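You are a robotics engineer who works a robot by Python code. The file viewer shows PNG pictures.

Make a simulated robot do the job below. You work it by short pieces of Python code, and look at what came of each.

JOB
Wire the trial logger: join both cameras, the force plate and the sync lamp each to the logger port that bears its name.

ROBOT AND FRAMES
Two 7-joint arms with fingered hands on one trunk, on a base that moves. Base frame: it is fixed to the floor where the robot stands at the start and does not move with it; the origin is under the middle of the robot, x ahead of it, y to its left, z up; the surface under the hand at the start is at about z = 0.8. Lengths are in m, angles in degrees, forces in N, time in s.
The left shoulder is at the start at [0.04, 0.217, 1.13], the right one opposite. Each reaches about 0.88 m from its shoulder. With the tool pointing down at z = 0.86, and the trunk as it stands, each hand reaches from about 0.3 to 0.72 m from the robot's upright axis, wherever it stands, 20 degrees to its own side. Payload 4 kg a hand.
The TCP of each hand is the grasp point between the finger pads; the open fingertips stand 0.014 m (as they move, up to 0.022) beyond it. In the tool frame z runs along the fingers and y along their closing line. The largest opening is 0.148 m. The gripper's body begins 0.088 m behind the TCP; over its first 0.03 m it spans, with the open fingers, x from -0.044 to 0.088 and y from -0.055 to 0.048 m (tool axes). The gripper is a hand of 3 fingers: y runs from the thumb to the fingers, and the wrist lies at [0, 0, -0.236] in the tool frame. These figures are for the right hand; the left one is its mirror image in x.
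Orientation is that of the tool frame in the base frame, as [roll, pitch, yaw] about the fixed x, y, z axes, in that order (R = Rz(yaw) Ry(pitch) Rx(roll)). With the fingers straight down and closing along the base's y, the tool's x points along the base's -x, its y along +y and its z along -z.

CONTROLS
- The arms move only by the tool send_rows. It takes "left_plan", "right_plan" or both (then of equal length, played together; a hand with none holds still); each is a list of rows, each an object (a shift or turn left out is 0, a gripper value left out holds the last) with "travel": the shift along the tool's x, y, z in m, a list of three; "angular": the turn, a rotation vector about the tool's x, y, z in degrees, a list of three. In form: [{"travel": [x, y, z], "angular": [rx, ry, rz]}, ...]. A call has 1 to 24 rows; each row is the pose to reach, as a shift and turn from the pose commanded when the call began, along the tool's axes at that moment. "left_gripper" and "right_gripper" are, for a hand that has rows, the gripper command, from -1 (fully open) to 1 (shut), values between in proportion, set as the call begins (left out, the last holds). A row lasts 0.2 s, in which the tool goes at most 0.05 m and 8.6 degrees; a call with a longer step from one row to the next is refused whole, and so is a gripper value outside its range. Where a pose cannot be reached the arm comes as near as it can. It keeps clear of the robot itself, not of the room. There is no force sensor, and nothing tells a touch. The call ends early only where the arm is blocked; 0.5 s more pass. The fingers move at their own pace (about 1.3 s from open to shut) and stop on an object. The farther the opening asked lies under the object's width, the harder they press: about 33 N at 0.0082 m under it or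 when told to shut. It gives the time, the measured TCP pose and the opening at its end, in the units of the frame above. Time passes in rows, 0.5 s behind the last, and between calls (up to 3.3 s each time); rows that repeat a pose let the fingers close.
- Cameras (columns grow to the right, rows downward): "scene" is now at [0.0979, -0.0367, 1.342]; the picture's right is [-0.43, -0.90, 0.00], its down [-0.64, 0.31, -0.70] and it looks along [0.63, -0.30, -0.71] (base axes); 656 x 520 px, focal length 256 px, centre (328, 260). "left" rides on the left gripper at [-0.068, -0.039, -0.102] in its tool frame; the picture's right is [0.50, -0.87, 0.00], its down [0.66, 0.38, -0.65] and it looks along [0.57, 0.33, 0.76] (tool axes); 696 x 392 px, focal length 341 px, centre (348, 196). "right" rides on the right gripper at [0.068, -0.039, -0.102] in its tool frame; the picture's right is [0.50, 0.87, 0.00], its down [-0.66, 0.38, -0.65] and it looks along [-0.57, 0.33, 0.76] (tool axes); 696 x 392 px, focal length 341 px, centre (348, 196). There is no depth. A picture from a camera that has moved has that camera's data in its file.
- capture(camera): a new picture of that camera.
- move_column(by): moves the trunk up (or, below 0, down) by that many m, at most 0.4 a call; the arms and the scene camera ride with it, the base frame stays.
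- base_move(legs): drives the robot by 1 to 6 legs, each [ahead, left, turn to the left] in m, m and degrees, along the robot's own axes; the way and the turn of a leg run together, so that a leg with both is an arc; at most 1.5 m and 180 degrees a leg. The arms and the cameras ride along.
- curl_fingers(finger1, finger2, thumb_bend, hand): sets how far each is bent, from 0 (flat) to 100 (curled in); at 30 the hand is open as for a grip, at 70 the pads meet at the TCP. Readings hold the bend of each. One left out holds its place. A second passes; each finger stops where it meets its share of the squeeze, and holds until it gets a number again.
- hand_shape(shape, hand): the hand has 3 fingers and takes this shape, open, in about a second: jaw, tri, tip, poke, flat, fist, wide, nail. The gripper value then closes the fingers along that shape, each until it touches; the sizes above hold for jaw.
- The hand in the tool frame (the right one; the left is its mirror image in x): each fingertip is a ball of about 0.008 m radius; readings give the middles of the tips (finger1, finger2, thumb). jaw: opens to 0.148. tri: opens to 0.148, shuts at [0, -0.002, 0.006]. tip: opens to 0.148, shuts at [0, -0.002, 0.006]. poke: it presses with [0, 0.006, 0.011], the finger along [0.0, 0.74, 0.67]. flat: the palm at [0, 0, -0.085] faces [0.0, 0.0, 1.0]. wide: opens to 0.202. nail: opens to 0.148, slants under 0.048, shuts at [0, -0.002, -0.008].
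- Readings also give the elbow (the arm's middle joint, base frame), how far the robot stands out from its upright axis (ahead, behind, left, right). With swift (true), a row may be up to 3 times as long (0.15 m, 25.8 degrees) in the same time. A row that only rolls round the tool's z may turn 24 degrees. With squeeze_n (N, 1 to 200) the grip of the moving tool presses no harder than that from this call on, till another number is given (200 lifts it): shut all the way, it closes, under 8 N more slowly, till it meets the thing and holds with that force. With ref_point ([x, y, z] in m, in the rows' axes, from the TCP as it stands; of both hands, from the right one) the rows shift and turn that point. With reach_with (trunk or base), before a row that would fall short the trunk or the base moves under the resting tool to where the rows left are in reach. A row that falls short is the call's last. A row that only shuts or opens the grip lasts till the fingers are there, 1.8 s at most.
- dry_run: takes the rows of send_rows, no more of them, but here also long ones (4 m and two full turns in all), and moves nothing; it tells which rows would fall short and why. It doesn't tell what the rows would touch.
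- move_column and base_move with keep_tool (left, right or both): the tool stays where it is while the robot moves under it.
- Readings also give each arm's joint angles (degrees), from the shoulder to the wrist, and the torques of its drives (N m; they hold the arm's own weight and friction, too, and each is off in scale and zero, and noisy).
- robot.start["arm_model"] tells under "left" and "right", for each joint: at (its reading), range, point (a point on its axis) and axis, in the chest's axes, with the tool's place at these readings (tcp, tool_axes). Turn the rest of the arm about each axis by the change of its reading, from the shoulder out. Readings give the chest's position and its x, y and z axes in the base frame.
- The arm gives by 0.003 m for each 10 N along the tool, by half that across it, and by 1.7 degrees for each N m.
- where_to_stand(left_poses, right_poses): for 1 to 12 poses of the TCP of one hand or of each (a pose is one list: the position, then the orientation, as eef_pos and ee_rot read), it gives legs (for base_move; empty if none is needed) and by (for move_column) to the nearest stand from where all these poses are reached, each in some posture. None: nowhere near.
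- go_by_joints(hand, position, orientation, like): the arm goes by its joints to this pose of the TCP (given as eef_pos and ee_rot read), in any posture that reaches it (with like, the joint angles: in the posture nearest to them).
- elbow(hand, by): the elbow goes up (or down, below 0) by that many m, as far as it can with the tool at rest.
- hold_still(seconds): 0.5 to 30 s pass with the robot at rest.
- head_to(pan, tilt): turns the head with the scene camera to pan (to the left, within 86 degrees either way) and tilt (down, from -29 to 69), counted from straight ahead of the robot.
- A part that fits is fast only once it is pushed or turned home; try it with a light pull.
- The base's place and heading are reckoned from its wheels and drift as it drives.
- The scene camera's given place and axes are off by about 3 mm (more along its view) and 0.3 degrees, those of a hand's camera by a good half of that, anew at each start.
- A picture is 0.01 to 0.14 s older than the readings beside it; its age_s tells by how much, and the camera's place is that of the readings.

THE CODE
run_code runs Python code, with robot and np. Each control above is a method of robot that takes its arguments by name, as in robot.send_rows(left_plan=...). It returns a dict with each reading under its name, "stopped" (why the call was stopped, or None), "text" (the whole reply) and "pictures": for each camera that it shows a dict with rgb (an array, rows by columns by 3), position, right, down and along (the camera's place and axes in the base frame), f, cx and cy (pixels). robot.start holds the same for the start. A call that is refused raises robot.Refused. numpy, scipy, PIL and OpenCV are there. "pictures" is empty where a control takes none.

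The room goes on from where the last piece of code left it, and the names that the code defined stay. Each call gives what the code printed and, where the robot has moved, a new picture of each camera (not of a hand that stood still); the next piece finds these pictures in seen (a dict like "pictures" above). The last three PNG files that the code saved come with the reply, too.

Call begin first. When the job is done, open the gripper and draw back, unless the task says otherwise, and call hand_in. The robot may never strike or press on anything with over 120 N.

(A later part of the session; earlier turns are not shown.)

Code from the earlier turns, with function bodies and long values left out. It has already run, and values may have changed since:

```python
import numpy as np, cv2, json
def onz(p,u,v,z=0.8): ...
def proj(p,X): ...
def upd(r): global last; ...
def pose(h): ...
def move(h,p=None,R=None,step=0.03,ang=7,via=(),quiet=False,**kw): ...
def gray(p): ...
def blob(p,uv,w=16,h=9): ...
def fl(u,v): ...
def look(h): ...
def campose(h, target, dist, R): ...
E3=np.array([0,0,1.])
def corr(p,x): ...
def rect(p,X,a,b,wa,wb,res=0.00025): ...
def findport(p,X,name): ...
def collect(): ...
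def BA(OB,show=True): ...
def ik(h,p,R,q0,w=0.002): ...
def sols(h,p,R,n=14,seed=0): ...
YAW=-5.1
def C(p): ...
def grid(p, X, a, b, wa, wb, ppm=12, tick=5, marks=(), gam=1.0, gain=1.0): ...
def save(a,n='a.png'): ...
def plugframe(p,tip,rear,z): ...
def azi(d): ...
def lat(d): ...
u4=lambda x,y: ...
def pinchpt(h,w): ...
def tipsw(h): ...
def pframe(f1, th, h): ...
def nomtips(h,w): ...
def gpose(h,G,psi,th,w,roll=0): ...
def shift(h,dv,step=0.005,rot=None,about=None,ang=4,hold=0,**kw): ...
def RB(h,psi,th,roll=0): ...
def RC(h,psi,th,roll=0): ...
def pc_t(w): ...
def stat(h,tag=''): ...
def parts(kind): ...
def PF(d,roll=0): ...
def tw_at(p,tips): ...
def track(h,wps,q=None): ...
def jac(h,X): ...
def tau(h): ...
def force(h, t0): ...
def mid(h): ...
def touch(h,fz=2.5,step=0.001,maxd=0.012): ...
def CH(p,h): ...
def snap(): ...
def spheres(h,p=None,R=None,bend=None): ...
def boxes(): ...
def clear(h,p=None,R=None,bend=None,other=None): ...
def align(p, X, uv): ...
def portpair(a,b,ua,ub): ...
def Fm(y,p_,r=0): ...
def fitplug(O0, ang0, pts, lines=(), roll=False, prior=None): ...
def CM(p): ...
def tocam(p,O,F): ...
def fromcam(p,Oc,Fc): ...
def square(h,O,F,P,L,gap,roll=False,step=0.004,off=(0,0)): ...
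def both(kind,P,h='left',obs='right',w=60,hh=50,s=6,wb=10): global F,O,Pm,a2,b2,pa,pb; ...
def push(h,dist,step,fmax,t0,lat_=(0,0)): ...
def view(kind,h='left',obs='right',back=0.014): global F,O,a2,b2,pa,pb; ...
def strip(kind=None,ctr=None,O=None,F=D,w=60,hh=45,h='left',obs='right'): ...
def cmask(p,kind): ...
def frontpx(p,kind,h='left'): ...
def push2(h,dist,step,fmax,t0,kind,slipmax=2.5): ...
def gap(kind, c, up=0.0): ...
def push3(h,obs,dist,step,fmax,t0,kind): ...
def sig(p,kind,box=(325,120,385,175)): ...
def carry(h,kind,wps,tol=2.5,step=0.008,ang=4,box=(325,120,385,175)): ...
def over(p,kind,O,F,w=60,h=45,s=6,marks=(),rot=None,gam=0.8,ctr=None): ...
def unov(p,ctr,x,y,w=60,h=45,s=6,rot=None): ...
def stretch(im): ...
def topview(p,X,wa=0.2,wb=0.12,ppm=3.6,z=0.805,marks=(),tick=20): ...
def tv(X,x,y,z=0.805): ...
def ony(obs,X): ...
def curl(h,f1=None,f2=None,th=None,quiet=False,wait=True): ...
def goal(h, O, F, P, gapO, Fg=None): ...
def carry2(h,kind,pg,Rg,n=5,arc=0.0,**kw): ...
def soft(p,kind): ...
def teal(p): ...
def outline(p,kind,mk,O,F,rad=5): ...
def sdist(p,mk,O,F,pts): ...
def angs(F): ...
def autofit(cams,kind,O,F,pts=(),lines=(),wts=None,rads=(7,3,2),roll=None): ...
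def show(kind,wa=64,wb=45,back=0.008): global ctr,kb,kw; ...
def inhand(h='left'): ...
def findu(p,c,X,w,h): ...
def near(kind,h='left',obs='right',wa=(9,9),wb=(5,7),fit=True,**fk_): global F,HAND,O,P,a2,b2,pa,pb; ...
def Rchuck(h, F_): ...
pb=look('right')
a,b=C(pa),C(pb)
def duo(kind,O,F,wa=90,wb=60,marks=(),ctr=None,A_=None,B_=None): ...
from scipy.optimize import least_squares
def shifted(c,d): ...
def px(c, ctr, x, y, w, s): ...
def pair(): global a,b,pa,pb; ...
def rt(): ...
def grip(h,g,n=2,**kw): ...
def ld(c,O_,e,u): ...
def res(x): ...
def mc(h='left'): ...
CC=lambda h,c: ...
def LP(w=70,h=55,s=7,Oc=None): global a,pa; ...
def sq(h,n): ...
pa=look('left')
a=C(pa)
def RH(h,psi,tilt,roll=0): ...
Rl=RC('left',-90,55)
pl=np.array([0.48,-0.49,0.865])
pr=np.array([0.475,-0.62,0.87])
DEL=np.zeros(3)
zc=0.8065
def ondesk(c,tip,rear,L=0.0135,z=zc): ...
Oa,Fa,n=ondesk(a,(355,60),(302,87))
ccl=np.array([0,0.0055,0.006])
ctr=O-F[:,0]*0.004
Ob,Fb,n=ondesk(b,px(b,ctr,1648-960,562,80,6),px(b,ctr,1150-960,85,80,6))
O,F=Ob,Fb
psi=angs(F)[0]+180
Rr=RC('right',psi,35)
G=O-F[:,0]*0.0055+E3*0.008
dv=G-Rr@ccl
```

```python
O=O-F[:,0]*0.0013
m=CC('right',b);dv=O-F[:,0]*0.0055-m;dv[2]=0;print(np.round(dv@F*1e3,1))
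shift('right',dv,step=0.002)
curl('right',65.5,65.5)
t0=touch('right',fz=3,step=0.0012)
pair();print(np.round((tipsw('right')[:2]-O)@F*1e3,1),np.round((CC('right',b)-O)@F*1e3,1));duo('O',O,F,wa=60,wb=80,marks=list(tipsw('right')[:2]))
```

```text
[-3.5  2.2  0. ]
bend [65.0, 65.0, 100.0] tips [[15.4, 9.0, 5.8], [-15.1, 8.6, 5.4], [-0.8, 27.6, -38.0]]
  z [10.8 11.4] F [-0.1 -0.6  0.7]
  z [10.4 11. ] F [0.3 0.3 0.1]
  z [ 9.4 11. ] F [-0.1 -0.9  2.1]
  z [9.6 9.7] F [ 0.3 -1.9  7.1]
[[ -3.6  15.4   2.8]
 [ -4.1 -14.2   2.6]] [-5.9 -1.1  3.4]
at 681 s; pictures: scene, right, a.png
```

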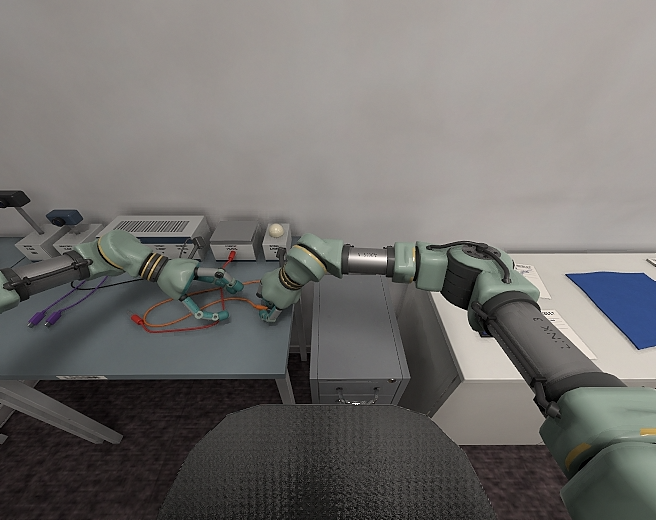

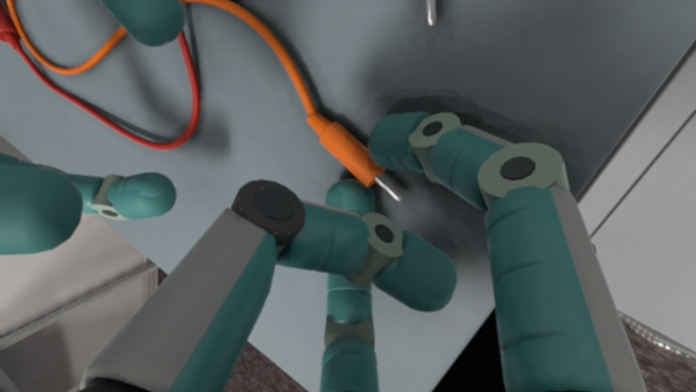

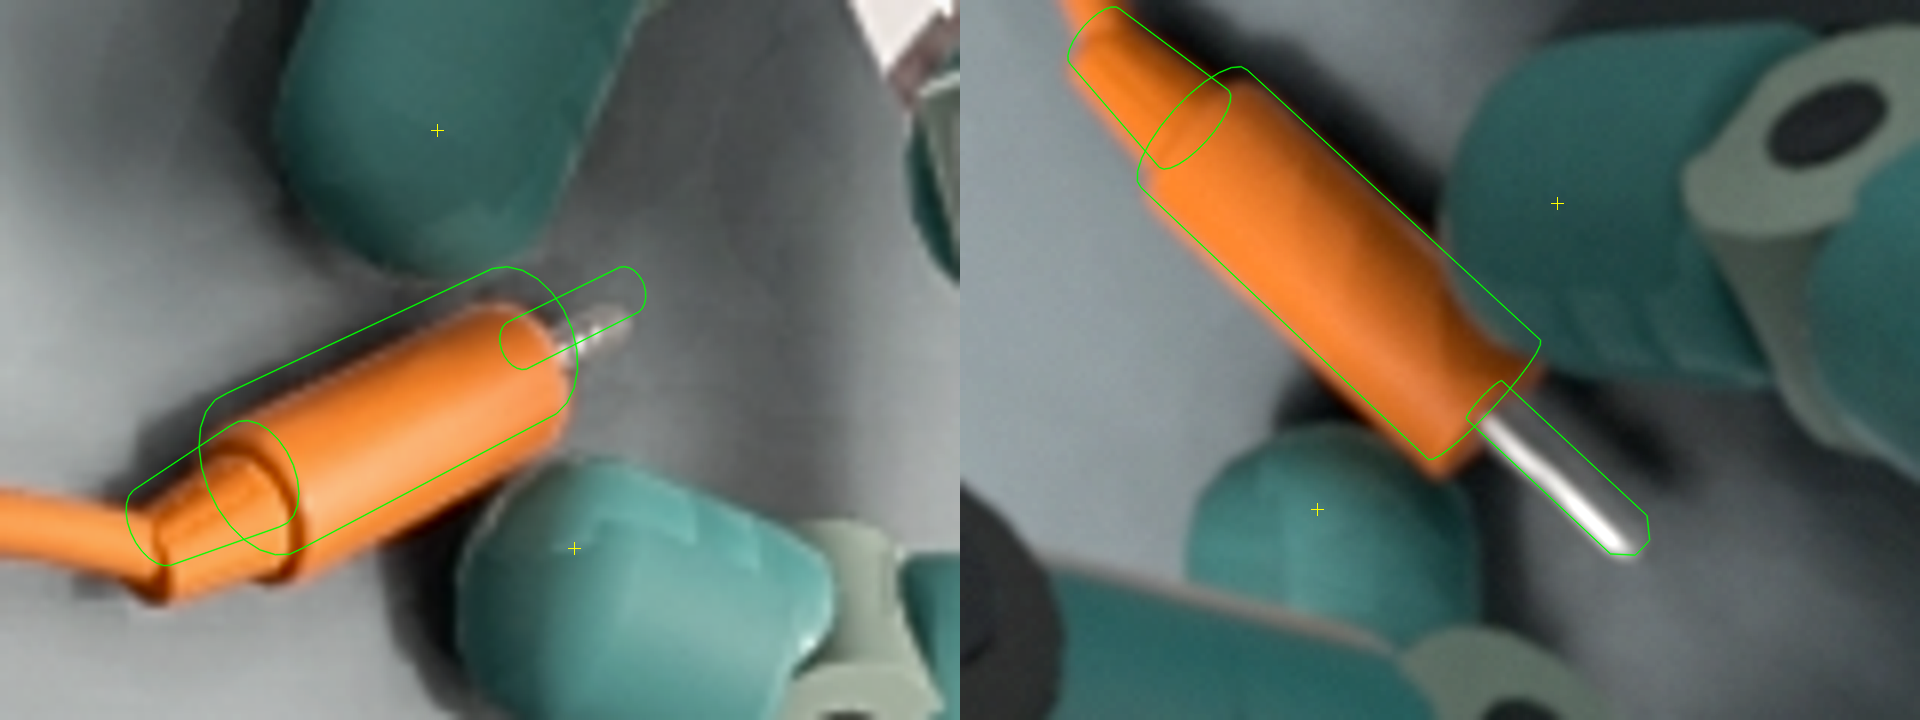

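```python
def RP(h='right',kind='O',w=70,hh=50,s=7,ov=False):
    c=C(look(h));return over(c,kind if ov else None,O,F,w=w,h=hh,s=s,rot=False,marks=[CC(h,c)],ctr=CC(h,c))
curl('right',68,68);curl('right',72,72);A1=RP();print(force('right',t0))
shift('right',[0,0,0.012],step=0.002);A2=RP();stat('right')
save(np.hstack([A1,A2]))
```

```text
bend [68.0, 68.0, 100.0] tips [[11.7, 7.0, 4.6], [-10.9, 6.4, 5.5], [-0.2, 27.8, -39.2]]
bend [68.0, 68.0, 100.0] tips [[11.5, 5.1, 5.9], [-11.0, 5.2, 5.6], [-0.4, 26.7, -40.5]]
[-0.1139 -0.9593  3.2561]
 tip z [20.4 20.  47.1] tips [[9.0, 4.4, 5.9], [-9.2, 5.5, 5.7], [0.3, 26.8, -42.0]] tau [24.4, -1.25, 8.06, 0.87, -0.1, -0.58, -0.06]
at 687 s; pictures: scene, right, a.png
```

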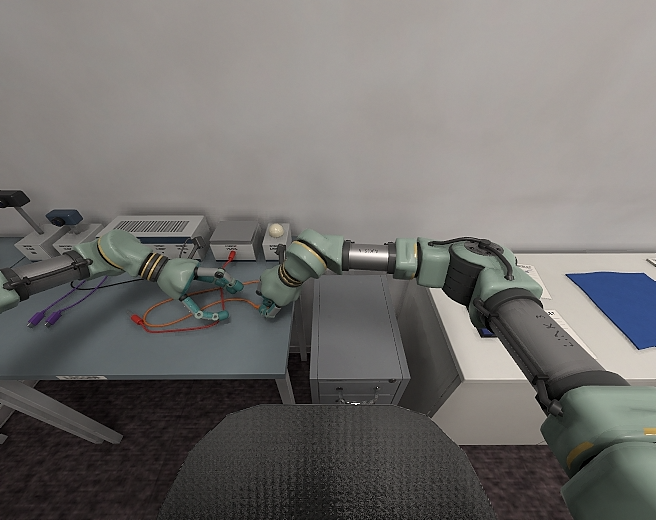

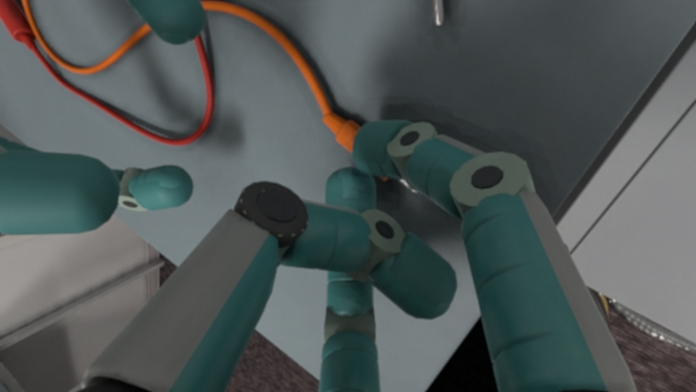

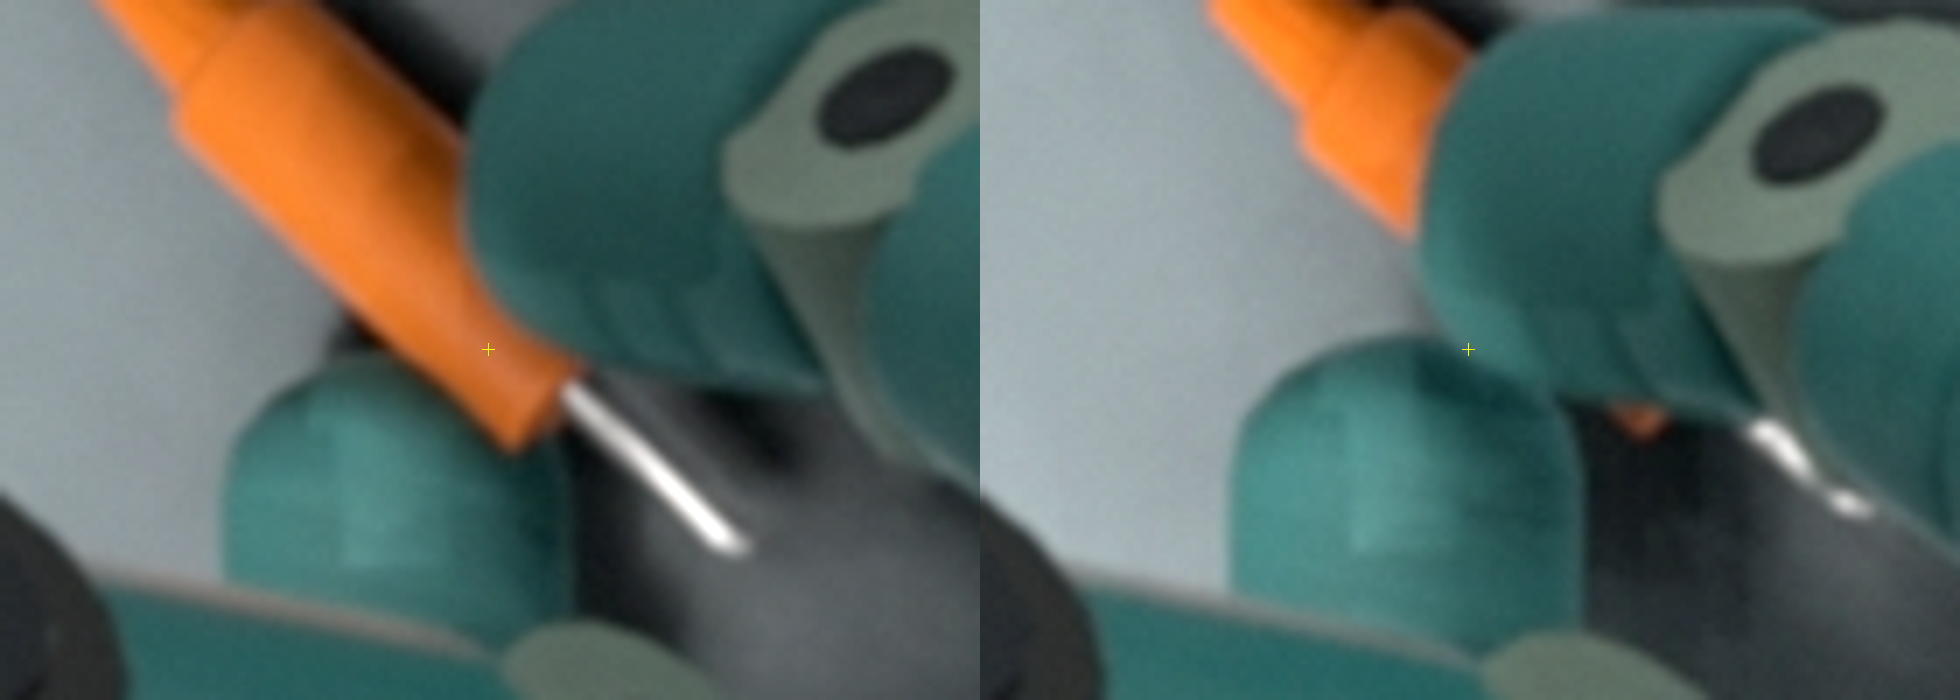

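```python
a0=a;pair()
A1=over(a0,'O',O,F,w=60,h=45,s=8,rot=False);A2=over(a,'O',O,F,w=60,h=45,s=8,rot=False,marks=list(tipsw('right')[:2]))
save(np.hstack([A1,A2]))
```

```text
at 688 s; pictures: scene, a.png
```

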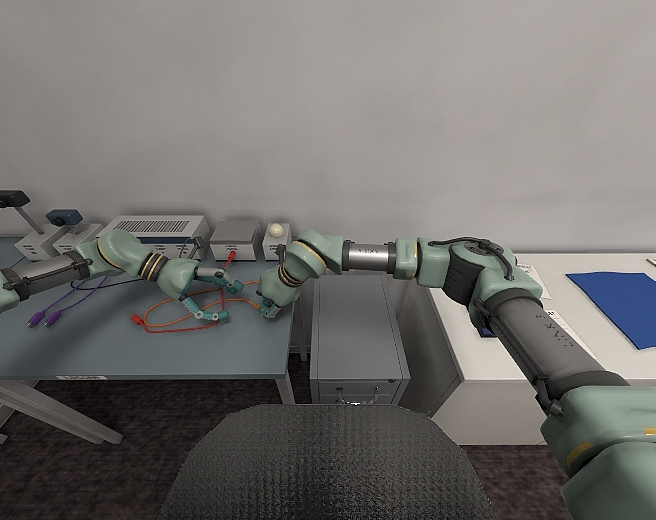

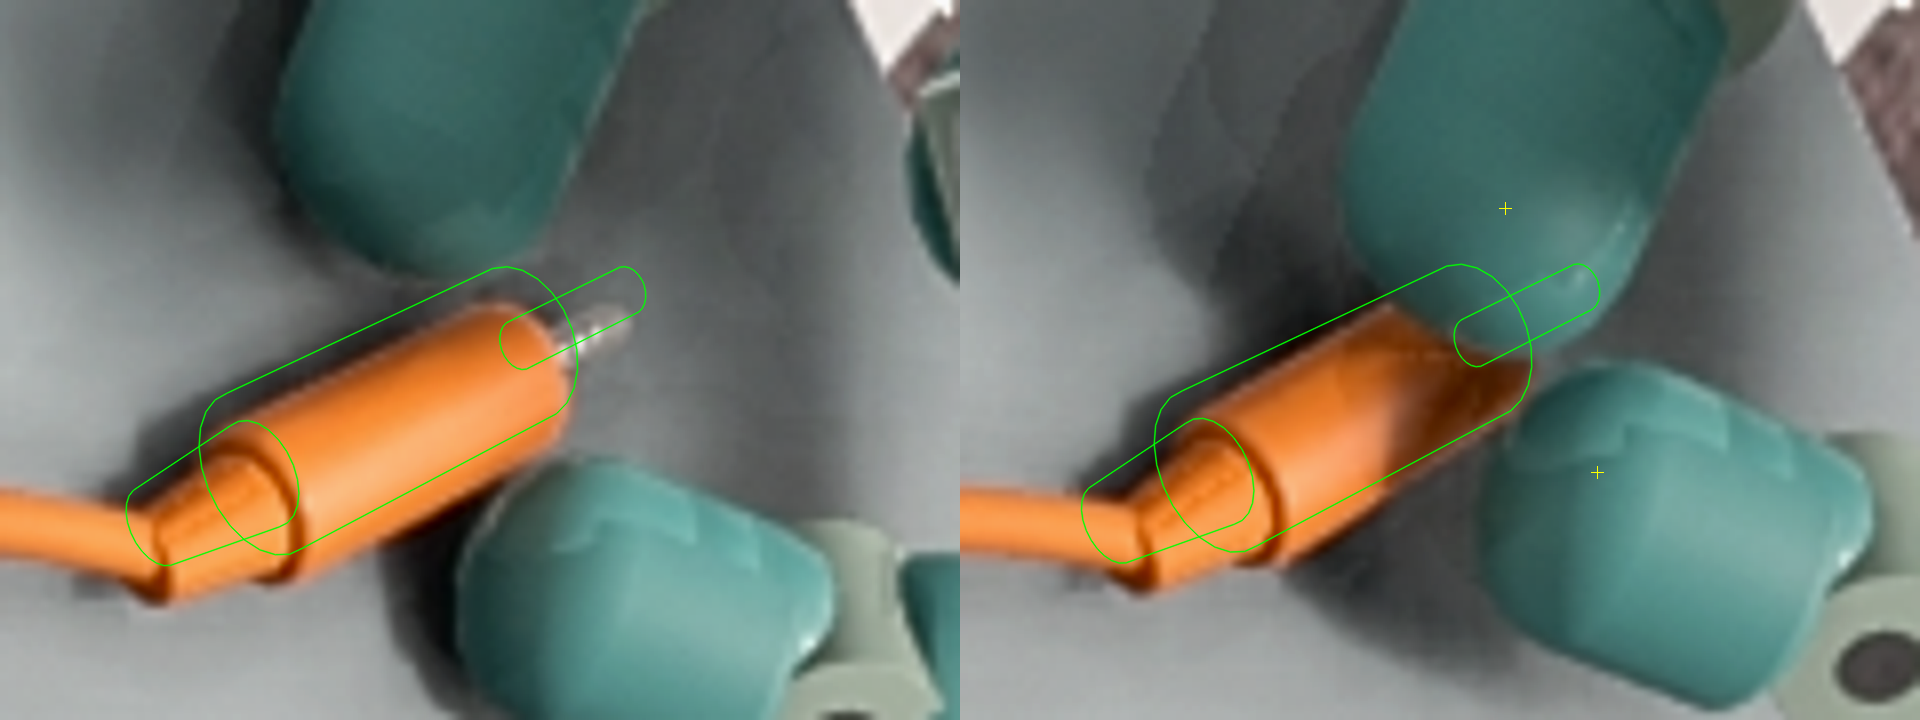

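```python
curl('right',63,63);pair()
O,F=autofit([b],'O',O+F[:,0]*0.002,F,rads=(5,3));
r_=O-np.array(b['position']);O=O+r_*(zc-O[2])/r_[2];F=Fm(angs(F)[0],0);print(O,angs(F))
A1=over(b,'O',O,F,w=70,h=50,s=7,rot=False)
Rr=RC('right',angs(F)[0]+180,45)
G=O-F[:,0]*0.007+E3*0.009
move('right',G-Rr@ccl,Rr,step=0.004,squeeze_n=8)
pair();A2=over(b,'O',O,F,w=70,h=50,s=7,rot=False,marks=[CC('right',b)]);stat('right')
save(np.hstack([A1,A2]))
```

```text
bend [63.0, 63.0, 100.0] tips [[18.8, 10.1, 6.8], [-18.0, 11.5, 6.0], [0.2, 27.7, -39.9]]
n [113] med [0.32] shift [-0.  -2.  -3.4] yaw,pitch,roll [-107.7   -7.3   -0. ]
[ 0.4789 -0.5745  0.8065] [-107.6626   -0.        0.    ]
right at [ 0.4823 -0.5686  0.8245] err mm [ 0.8 -0.2  0.9] deg [-0.1 -0.2 -0.2] q [71.6, 13.9, -88.2, 94.9, -130.5, 51.6, -1.5]
 tip z [12.8 12.3 31.1] tips [[18.8, 10.1, 6.8], [-18.0, 11.5, 6.0], [0.4, 28.6, -37.7]] tau [24.45, -1.47, 8.1, 1.42, -0.13, -0.75, -0.04]
at 693 s; pictures: scene, right, a.png
```

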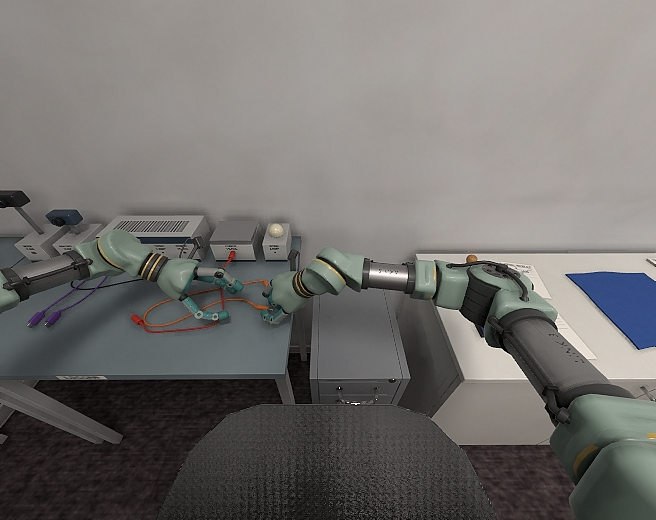

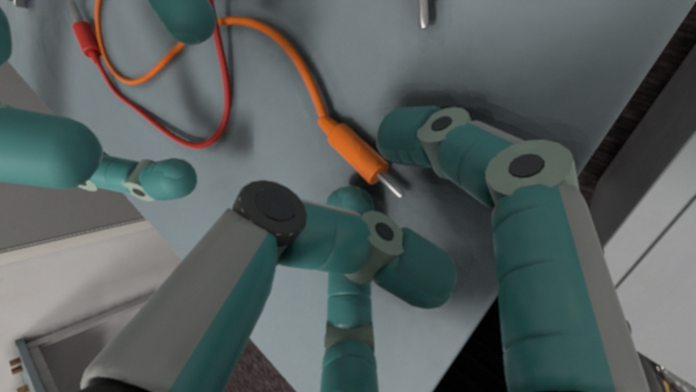

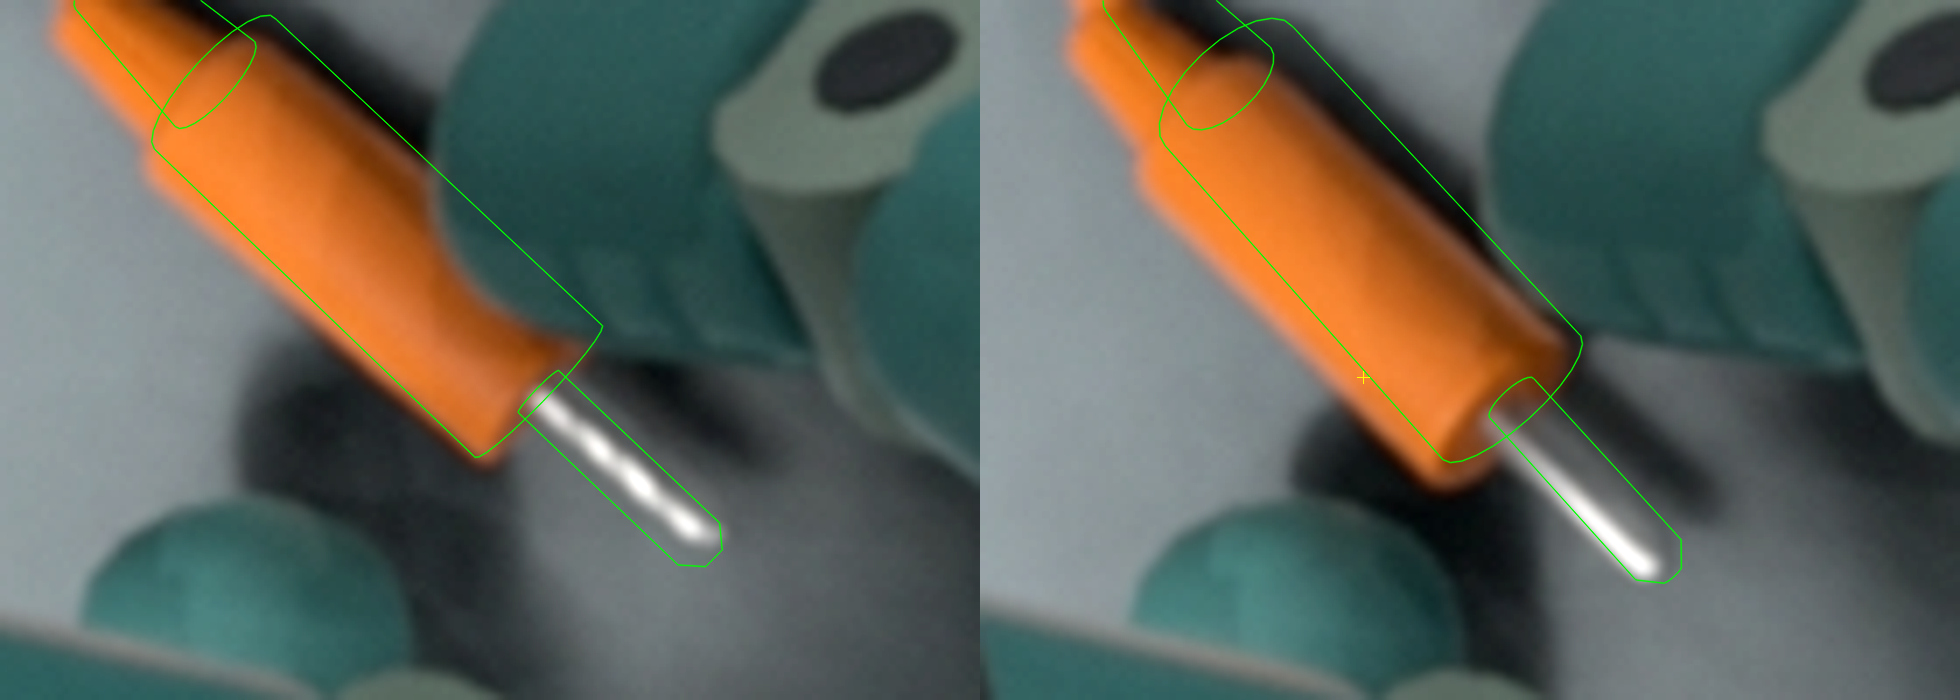

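```python
curl('right',66,66)
t0=touch('right',fz=2.2,step=0.001)
curl('right',76,76);upd(robot.hold_still(seconds=1.0));stat('right');print(force('right',t0))
ims=[RP(w=60,hh=45,s=5)]
for k in range(5):
    shift('right',[0,0,0.002 if k<4 else 0.005],step=0.001);stat('right');ims.append(RP(w=60,hh=45,s=5))
save(np.vstack([np.hstack(ims[:3]),np.hstack(ims[3:])]))
```

```text
bend [66.0, 66.0, 100.0] tips [[14.0, 7.9, 5.7], [-14.2, 8.1, 6.3], [0.3, 29.1, -39.3]]
  z [15.  14.4] F [-0.1 -1.6  1. ]
  z [13.  12.4] F [-0.  -0.3  0.1]
  z [13.1 12.5] F [ 0.3  0.8 -1. ]
  z [10.3  9.7] F [-0.2 -0.4  0.1]
  z [9.9 9.3] F [ 0.  -0.1 -0.2]
  z [10.   9.9] F [ 0.2 -1.   0.1]
  z [9.2 8.8] F [0.5 0.3 1.3]
  z [9.3 8.9] F [ 0.1 -0.5  3.3]
bend [68.0, 68.0, 100.0] tips [[11.9, 5.8, 4.8], [-11.0, 4.2, 6.1], [0.4, 27.3, -40.7]]
 tip z [ 9.2  9.4 26.1] tips [[11.9, 5.8, 4.8], [-11.0, 4.2, 6.1], [0.4, 27.3, -40.7]] tau [23.62, -1.04, 8.03, 1.46, -0.1, -0.66, -0.02]
[ 0.5169  1.1815 -0.9683]
 tip z [ 9.2 10.3 27. ] tips [[11.1, 6.6, 5.3], [-11.0, 4.2, 6.1], [0.4, 27.3, -40.7]] tau [24.59, -0.64, 7.88, 1.61, -0.05, -0.66, 0.02]
 tip z [12.5 13.6 30.3] tips [[11.1, 6.6, 5.3], [-11.0, 4.2, 6.1], [0.4, 27.3, -40.7]] tau [24.39, -0.78, 7.93, 1.87, -0.05, -0.69, 0.01]
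 tip z [14.1 15.2 31.9] tips [[11.1, 6.6, 5.3], [-11.0, 4.2, 6.1], [0.4, 27.3, -40.7]] tau [24.59, -0.94, 8.09, 1.85, -0.04, -0.68, 0.01]
 tip z [15.9 17.  33.7] tips [[11.1, 6.6, 5.3], [-11.0, 4.2, 6.1], [0.4, 27.3, -40.7]] tau [24.52, -0.58, 8.47, 1.7, -0.06, -0.69, 0.0]
 tip z [20.1 20.1 37.9] tips [[11.1, 6.6, 5.3], [-11.4, 6.1, 5.7], [0.4, 27.3, -40.7]] tau [24.63, -1.67, 8.13, 1.41, -0.03, -0.73, -0.06]
at 710 s; pictures: scene, right, a.png
```

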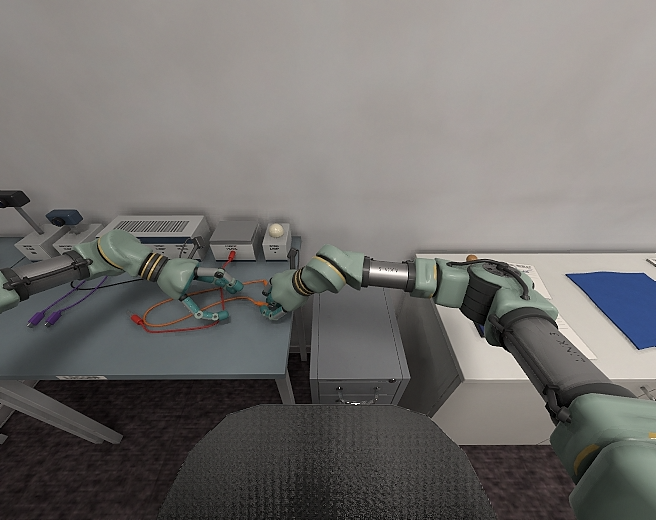

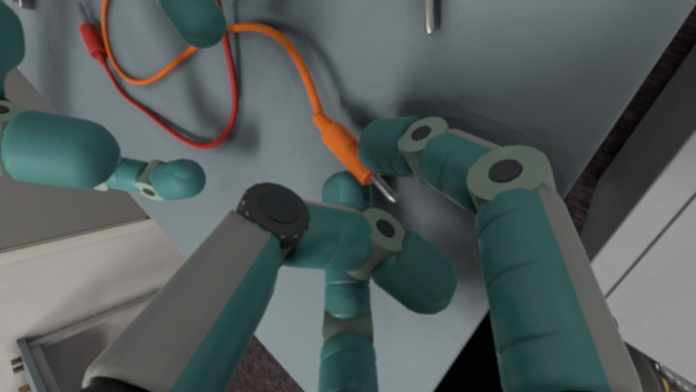

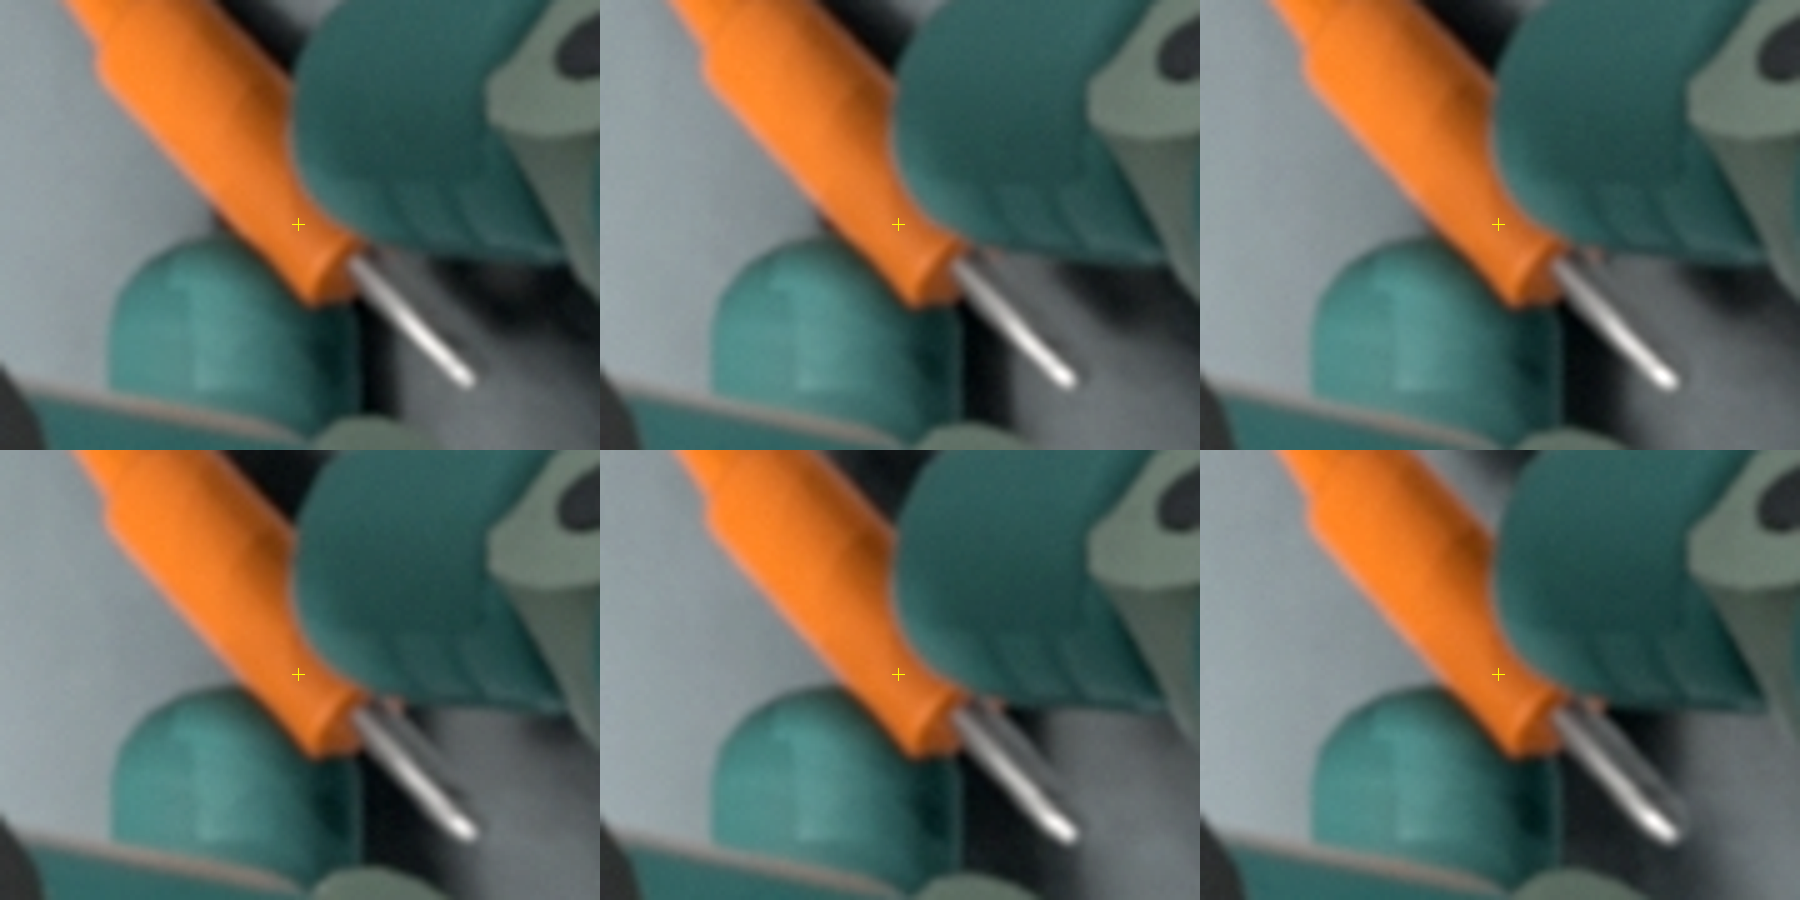

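```python
Rl=RH('left',-90,10);Oh=np.array([0.50,-0.575,0.868]);Fh=Fm(-90,0)
pl=Oh-Fh[:,0]*0.085+E3*0.012
print(clear('left',pl,Rl,bend=(58,58,58)));track('left',[('so',pl,Rl)])
move('left',pl,Rl,step=0.015)
curl('left',58,58,58)
Rr=RC('right',90,45);G=Oh-Fh[:,0]*0.0065
track('right',[('ho',G-Rr@ccl,Rr)])
ok=carry2('right','O',G-Rr@ccl,Rr,n=4,tol=3,box=(318,125,372,185));print(ok)
pair();save(np.hstack([pa['rgb'],pb['rgb']]),'b.png')
```

```text
{'desk': 47, 'FP': 80, 'other': 61}
so [  48.   47.  -47.   63.  -68.   99. -124.] err 0.0 margin 48 elbow [ 0.253  -0.2276  0.9574] wrist [ 0.5282 -0.2592  0.9209]
left at [ 0.5088 -0.4914  0.8802] err mm [ 1.2 -1.1  0.2] deg [ 0.1 -0.   0.1] q [66.6, 53.1, -87.1, 64.5, -37.6, 89.0, -134.9]
bend [57.0, 57.0, 57.0] tips [[-28.0, 16.0, 6.0], [27.5, 16.5, 6.5], [0.1, -32.1, 5.7]]
ho [ 79.  11. -87.  79. -94.  56. -46.] err 0.0 margin 34 elbow [ 0.3307 -0.967   1.0538] wrist [ 0.4857 -0.7349  1.0428]
  at [ 0.487 -0.569  0.834] sig [  0.5   0.1 -41. ] open 22.5
  at [ 0.492 -0.57   0.844] sig [   1.6    0.  -108. ] open 22.5
  at [ 0.494 -0.569  0.855] sig [   3.9    0.  -250. ] open 22.5
False
at 717 s; pictures: scene, right, left, b.png
```

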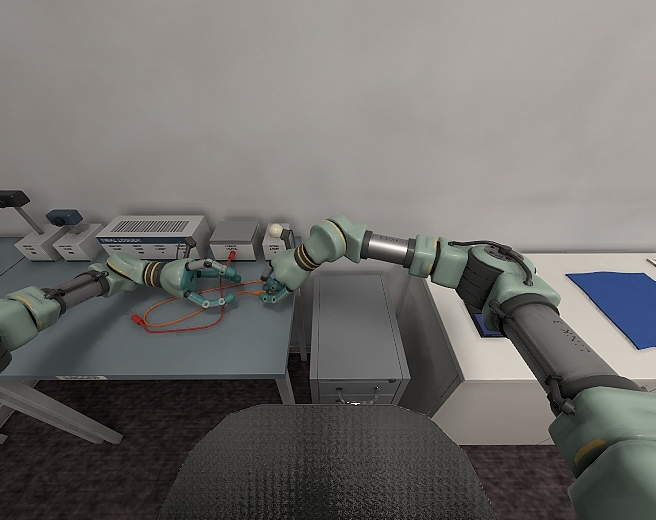

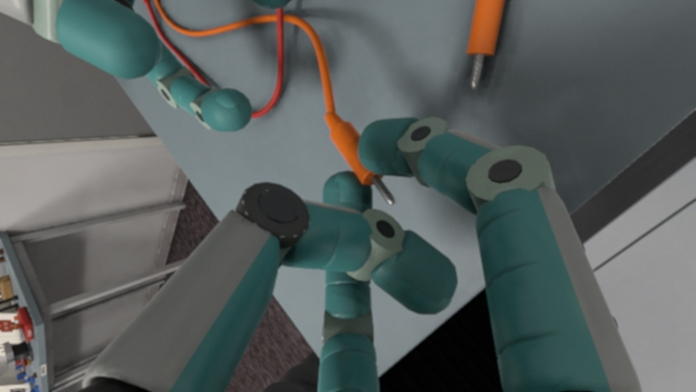

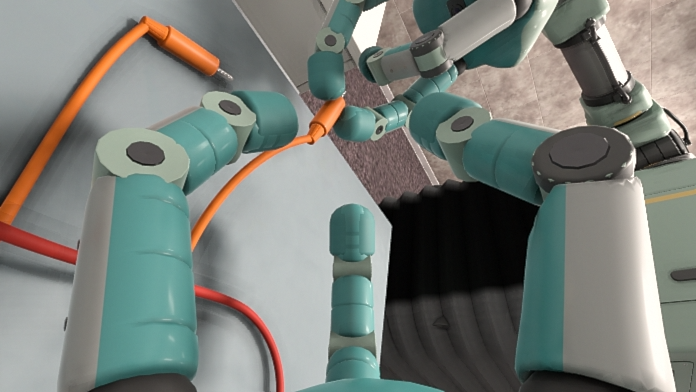

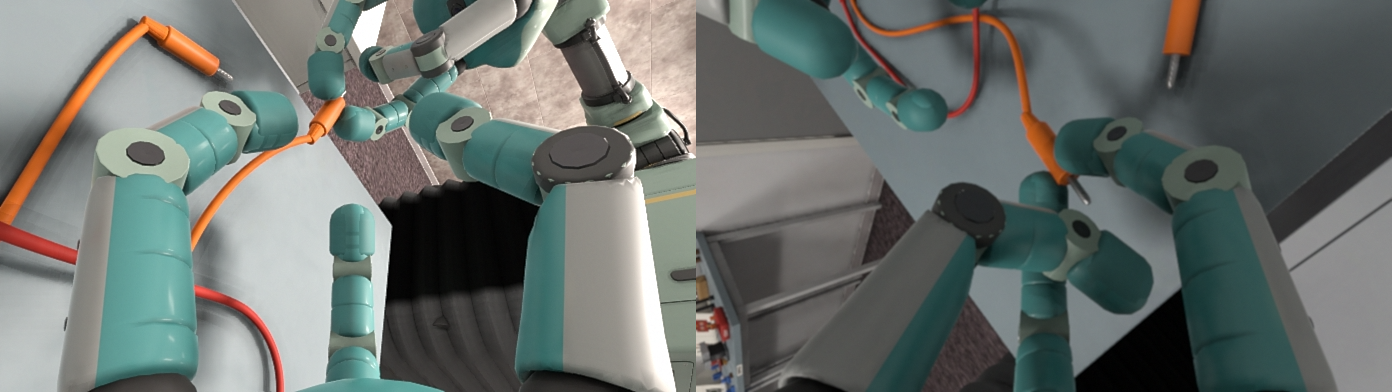

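```python
O=mid('right')+Fh[:,0]*0.0065-E3*0.002;F=Fm(-90,12)
O,F=autofit([b],'O',O,F,rads=(7,4,2))
print(np.round((tipsw('right')[:2]-O)@F*1e3,1))
duo('O',O,F,wa=80,wb=80,marks=list(tipsw('right'))+list(tipsw('left')),ctr=O-F[:,0]*0.012)
```

```text
n [81] med [0.26] shift [ -6.3   4.9 -10.6] yaw,pitch,roll [-100.3    2.5   -0. ]
[[-3.  17.1 12.7]
 [-1.4 -5.3 12.7]]
at 717 s; pictures: a.png
```

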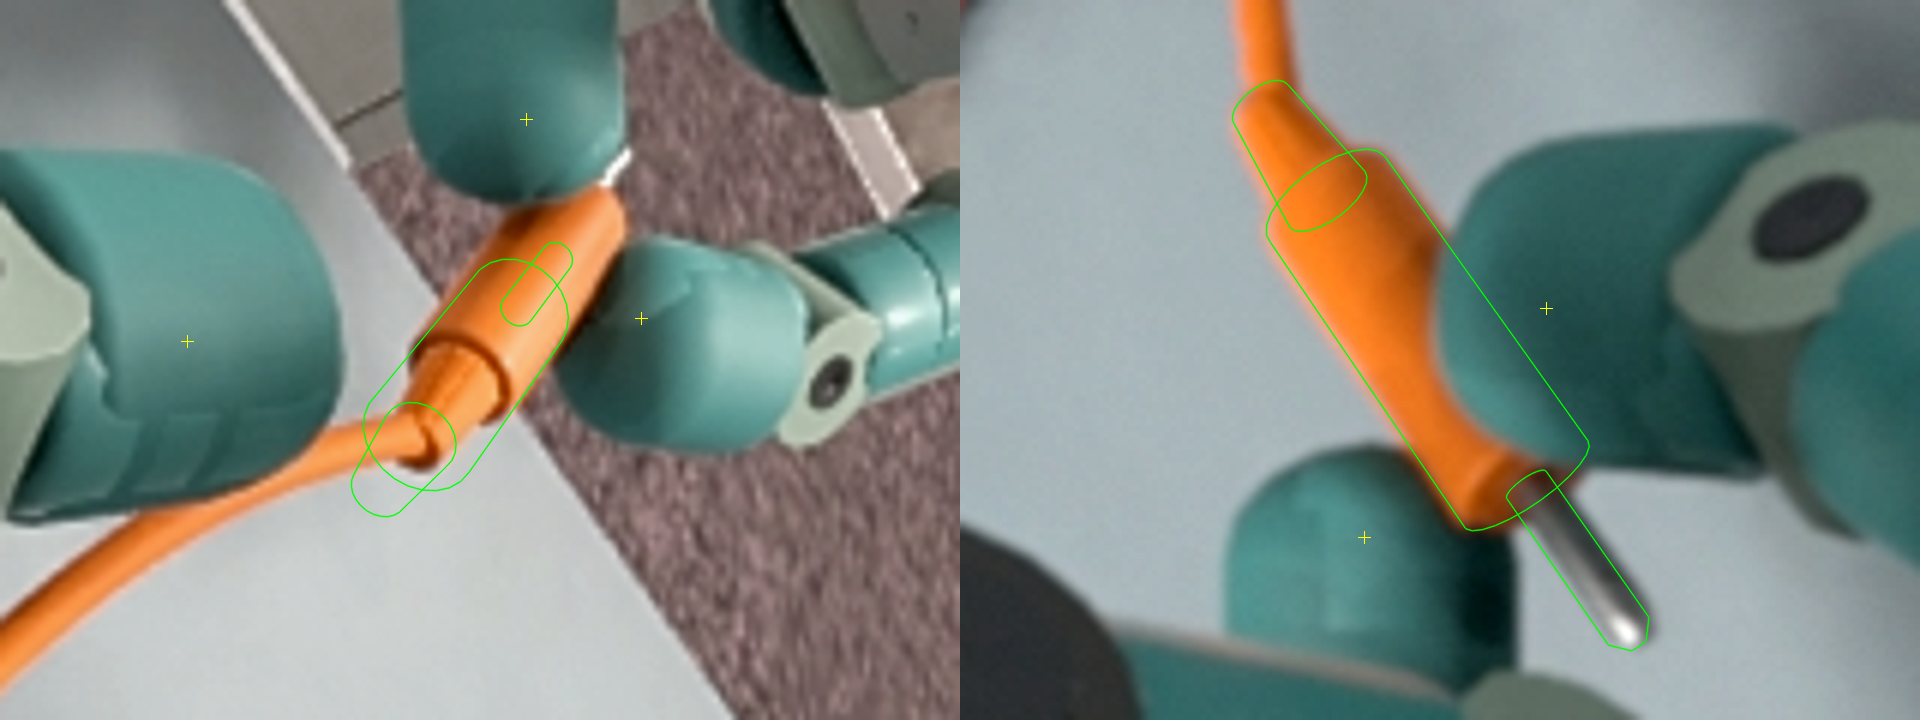

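```python
DU={}
def duo(kind,O,F,wa=90,wb=60,marks=(),ctr=None,A_=None,B_=None):
    A_=a if A_ is None else A_;B_=b if B_ is None else B_
    sa=max(1,int(480/wa));sb=max(1,int(480/wb));ctr=O-F[:,0]*0.004 if ctr is None else ctr
    A=over(A_,kind,O,F,w=wa,h=int(360/sa),s=sa,marks=marks,ctr=ctr,rot=False);B=over(B_,kind,O,F,w=wb,h=int(360/sb),s=sb,marks=marks,ctr=ctr,rot=False)
    DU.update(A=A_,B=B_,ctr=ctr.copy(),wa=wa,wb=wb,sa=sa,sb=sb,off=A.shape[1])
    n=min(len(A),len(B));save(np.hstack([A[:n],B[:n]]))
DU.update(A=a,B=b,ctr=O-F[:,0]*0.012,wa=80,wb=80,sa=6,sb=6,off=960)
def dpx(x,y):
    return ('a',px(DU['A'],DU['ctr'],x,y,DU['wa'],DU['sa'])) if x<DU['off'] else ('b',px(DU['B'],DU['ctr'],x-DU['off'],y,DU['wb'],DU['sb']))
def mfit(pts=(),lines=(),tips=(),wd=0.3,pinch=None,roll=False,wp=0.7):
    # pts: (x,y,X in plug mm[,w]); lines: (x,y,(y,z) mm); tips: (x,y[,w]) of the other hand's fingertips
    global O,F,DEL,b
    TR=tipsw('right')+DEL;TL=tipsw('left');a0=angs(F);T=[]
    for t in tips:
        c,u=dpx(*t[:2]);S=TR if c=='a' else TL;cam=a if c=='a' else b
        T.append((c,u,S[np.argmin([np.linalg.norm(proj(cam,s)-u) for s in S])],t[2] if len(t)>2 else 0.5))
    def res(x):
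        d=x[:3]*1e-3;O_=O+x[3:6]*1e-3;F_=Fm(*x[6:9]);cs={'a':a,'b':shifted(b,d)};r=[]
        for t in pts:
            c,u=dpx(*t[:2]);X=np.array(t[2] if np.ndim(t[2]) else [t[2],0,0])*1e-3;r.append((t[3] if len(t)>3 else 1)*(proj(cs[c],O_+F_@X)-u))
        for t in lines:
            c,u=dpx(*t[:2]);r.append([ld(cs[c],O_+F_@np.r_[0,t[2]]*1e-3,F_[:,0],u)])
        for c,u,S,w in T: r.append(w*(proj(cs[c],S+(d if c=='a' else 0))-u))
        if pinch: r.append([wp*1e3*((TR[:2].mean(0)+d if pinch=='right' else TL[:2].mean(0))-O_)@F_[:,1]])
        r.append(x[:3]*wd);r.append((x[6:9]-a0)*[0.02,0.02,0.02 if roll else 3])
        return np.concatenate(r)
    s=least_squares(res,np.r_[np.zeros(6),a0]);x=s.x;print('d',np.round(x[:3],1),'dO',np.round(x[3:6],1),'ypr',np.round(x[6:],1),'res',np.round(s.fun[:-6],1))
    DEL=DEL+x[:3]*1e-3;b=shifted(b,x[:3]*1e-3);O=O+x[3:6]*1e-3;F=Fm(*x[6:9]);tp()
def tp(): print('right tips',np.round((tipsw('right')+DEL-O)@F*1e3,1).tolist(),'\nleft tips',np.round((tipsw('left')-O)@F*1e3,1).tolist())
def D2(kind='O',wa=80,wb=80,back=0.012): duo(kind,O,F,wa=wa,wb=wb,marks=list(tipsw('right')+DEL)+list(tipsw('left')),ctr=O-F[:,0]*back)
mfit(pts=[(415,440,-38),(460,382,-28),(628,155,13,0.5),(1262,97,-38),(1318,190,-28),(1520,480,0),(1627,630,13)],tips=[(515,117),(643,340,0.3)],pinch='right')
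D2()
```

```text
d [0.2 2.7 0.4] dO [ 5.4 -1.2 10.1] ypr [-96.2   9.1  -0. ] res [-0.1 -0.1  0.1 -0.8 -0.8  0.6 -0.5  0.5  0.7  0.3  0.  -0.3 -0.6 -0.3  0.8  1.2 -0.1 -0.4  0.1]
right tips [[-4.6, 11.4, 3.6], [-4.5, -11.1, 3.7], [45.2, 2.1, 13.5]] 
left tips [[-77.9, 27.8, 23.5], [-71.6, -27.3, 21.8], [-59.4, 0.7, 68.5]]
at 717 s; pictures: a.png
```

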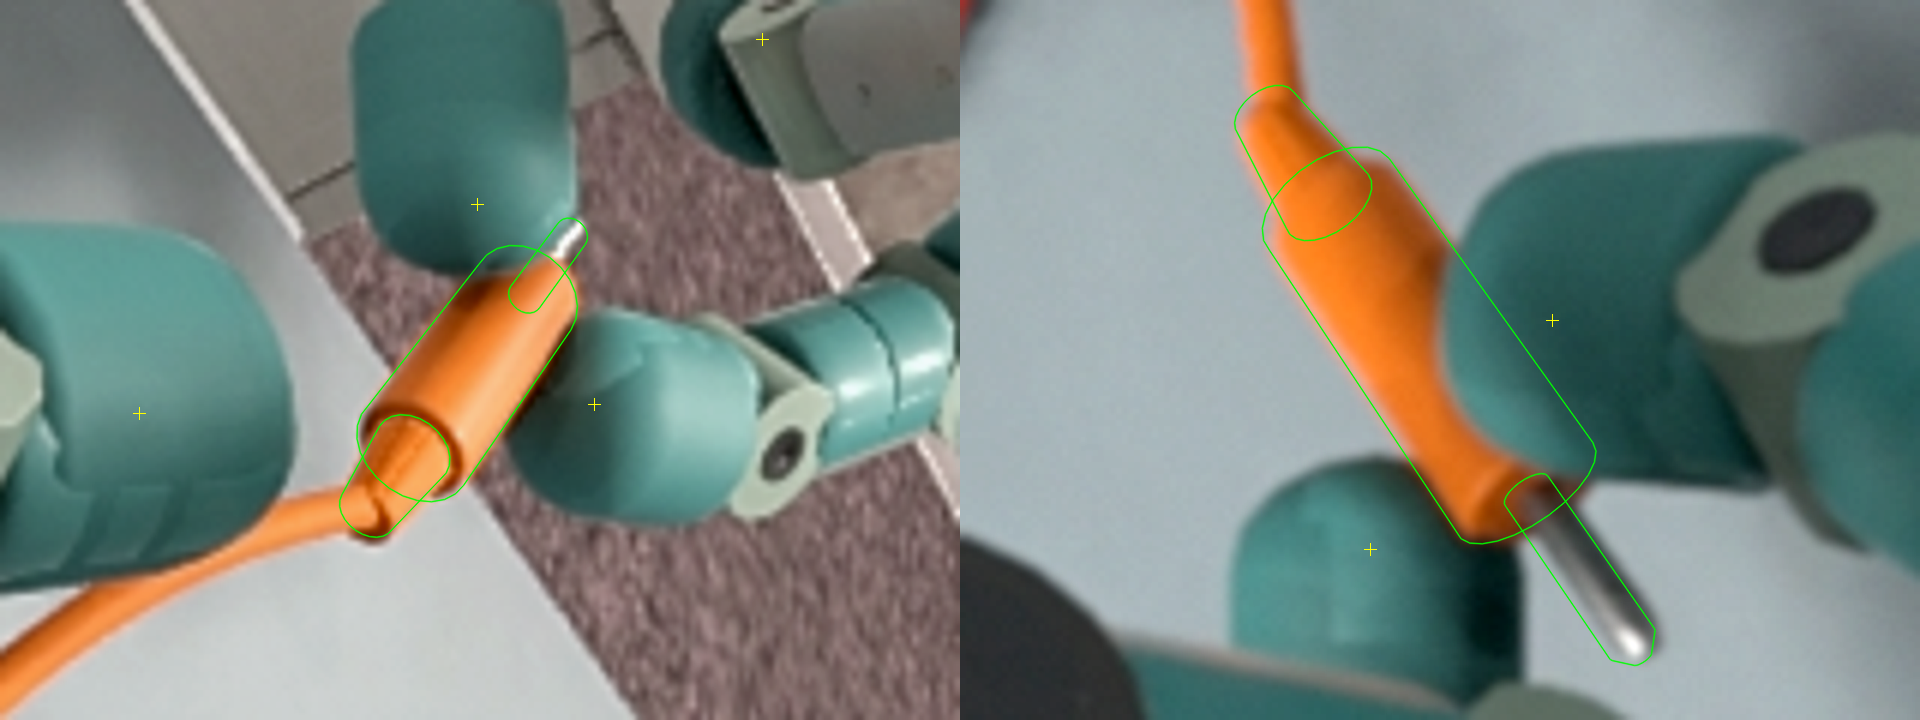

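```python
OR=tocam(b,O,F)
p0,R0_=pose('right');Q=Fm(-90,-2)@F.T;Oh=np.array([0.50,-0.575,0.866])
move('right',Oh-DEL+Q@(p0+DEL-O),Q@R0_,step=0.003,ang=2)
pair();O,F=fromcam(b,*OR)
Rl=RH('left',-90,10);c3=np.array([0,0,0.0058])
G=O-F[:,0]*0.022
curl('left',60,60,60)
move('left',G-Rl@c3-Rl[:,2]*0.022+E3*0.004,Rl,step=0.005)
pair();O,F=fromcam(b,*OR);tp();D2(back=0.02)
```

```text
right at [ 0.5015 -0.5767  0.879 ] err mm [ 1.1 -2.3  1.3] deg [-0.3  0.3  0. ] q [70.5, 14.9, -77.9, 80.8, -90.3, 53.6, -56.3]
bend [60.0, 60.0, 60.0] tips [[-22.0, 13.0, 5.4], [22.7, 12.6, 5.8], [-0.3, -26.6, 5.3]]
left at [ 0.5022 -0.5285  0.8763] err mm [-0.9 -0.4  0.1] deg [-0.5  0.   0.2] q [65.0, 52.0, -85.7, 70.1, -35.4, 80.8, -130.8]
right tips [[-3.4, 11.5, 5.6], [-2.6, -5.0, 5.8], [45.2, 4.0, 14.3]] 
left tips [[-45.3, 21.0, -5.7], [-44.7, -23.7, -5.4], [-40.0, -0.7, 33.5]]
at 725 s; pictures: scene, right, left, a.png
```

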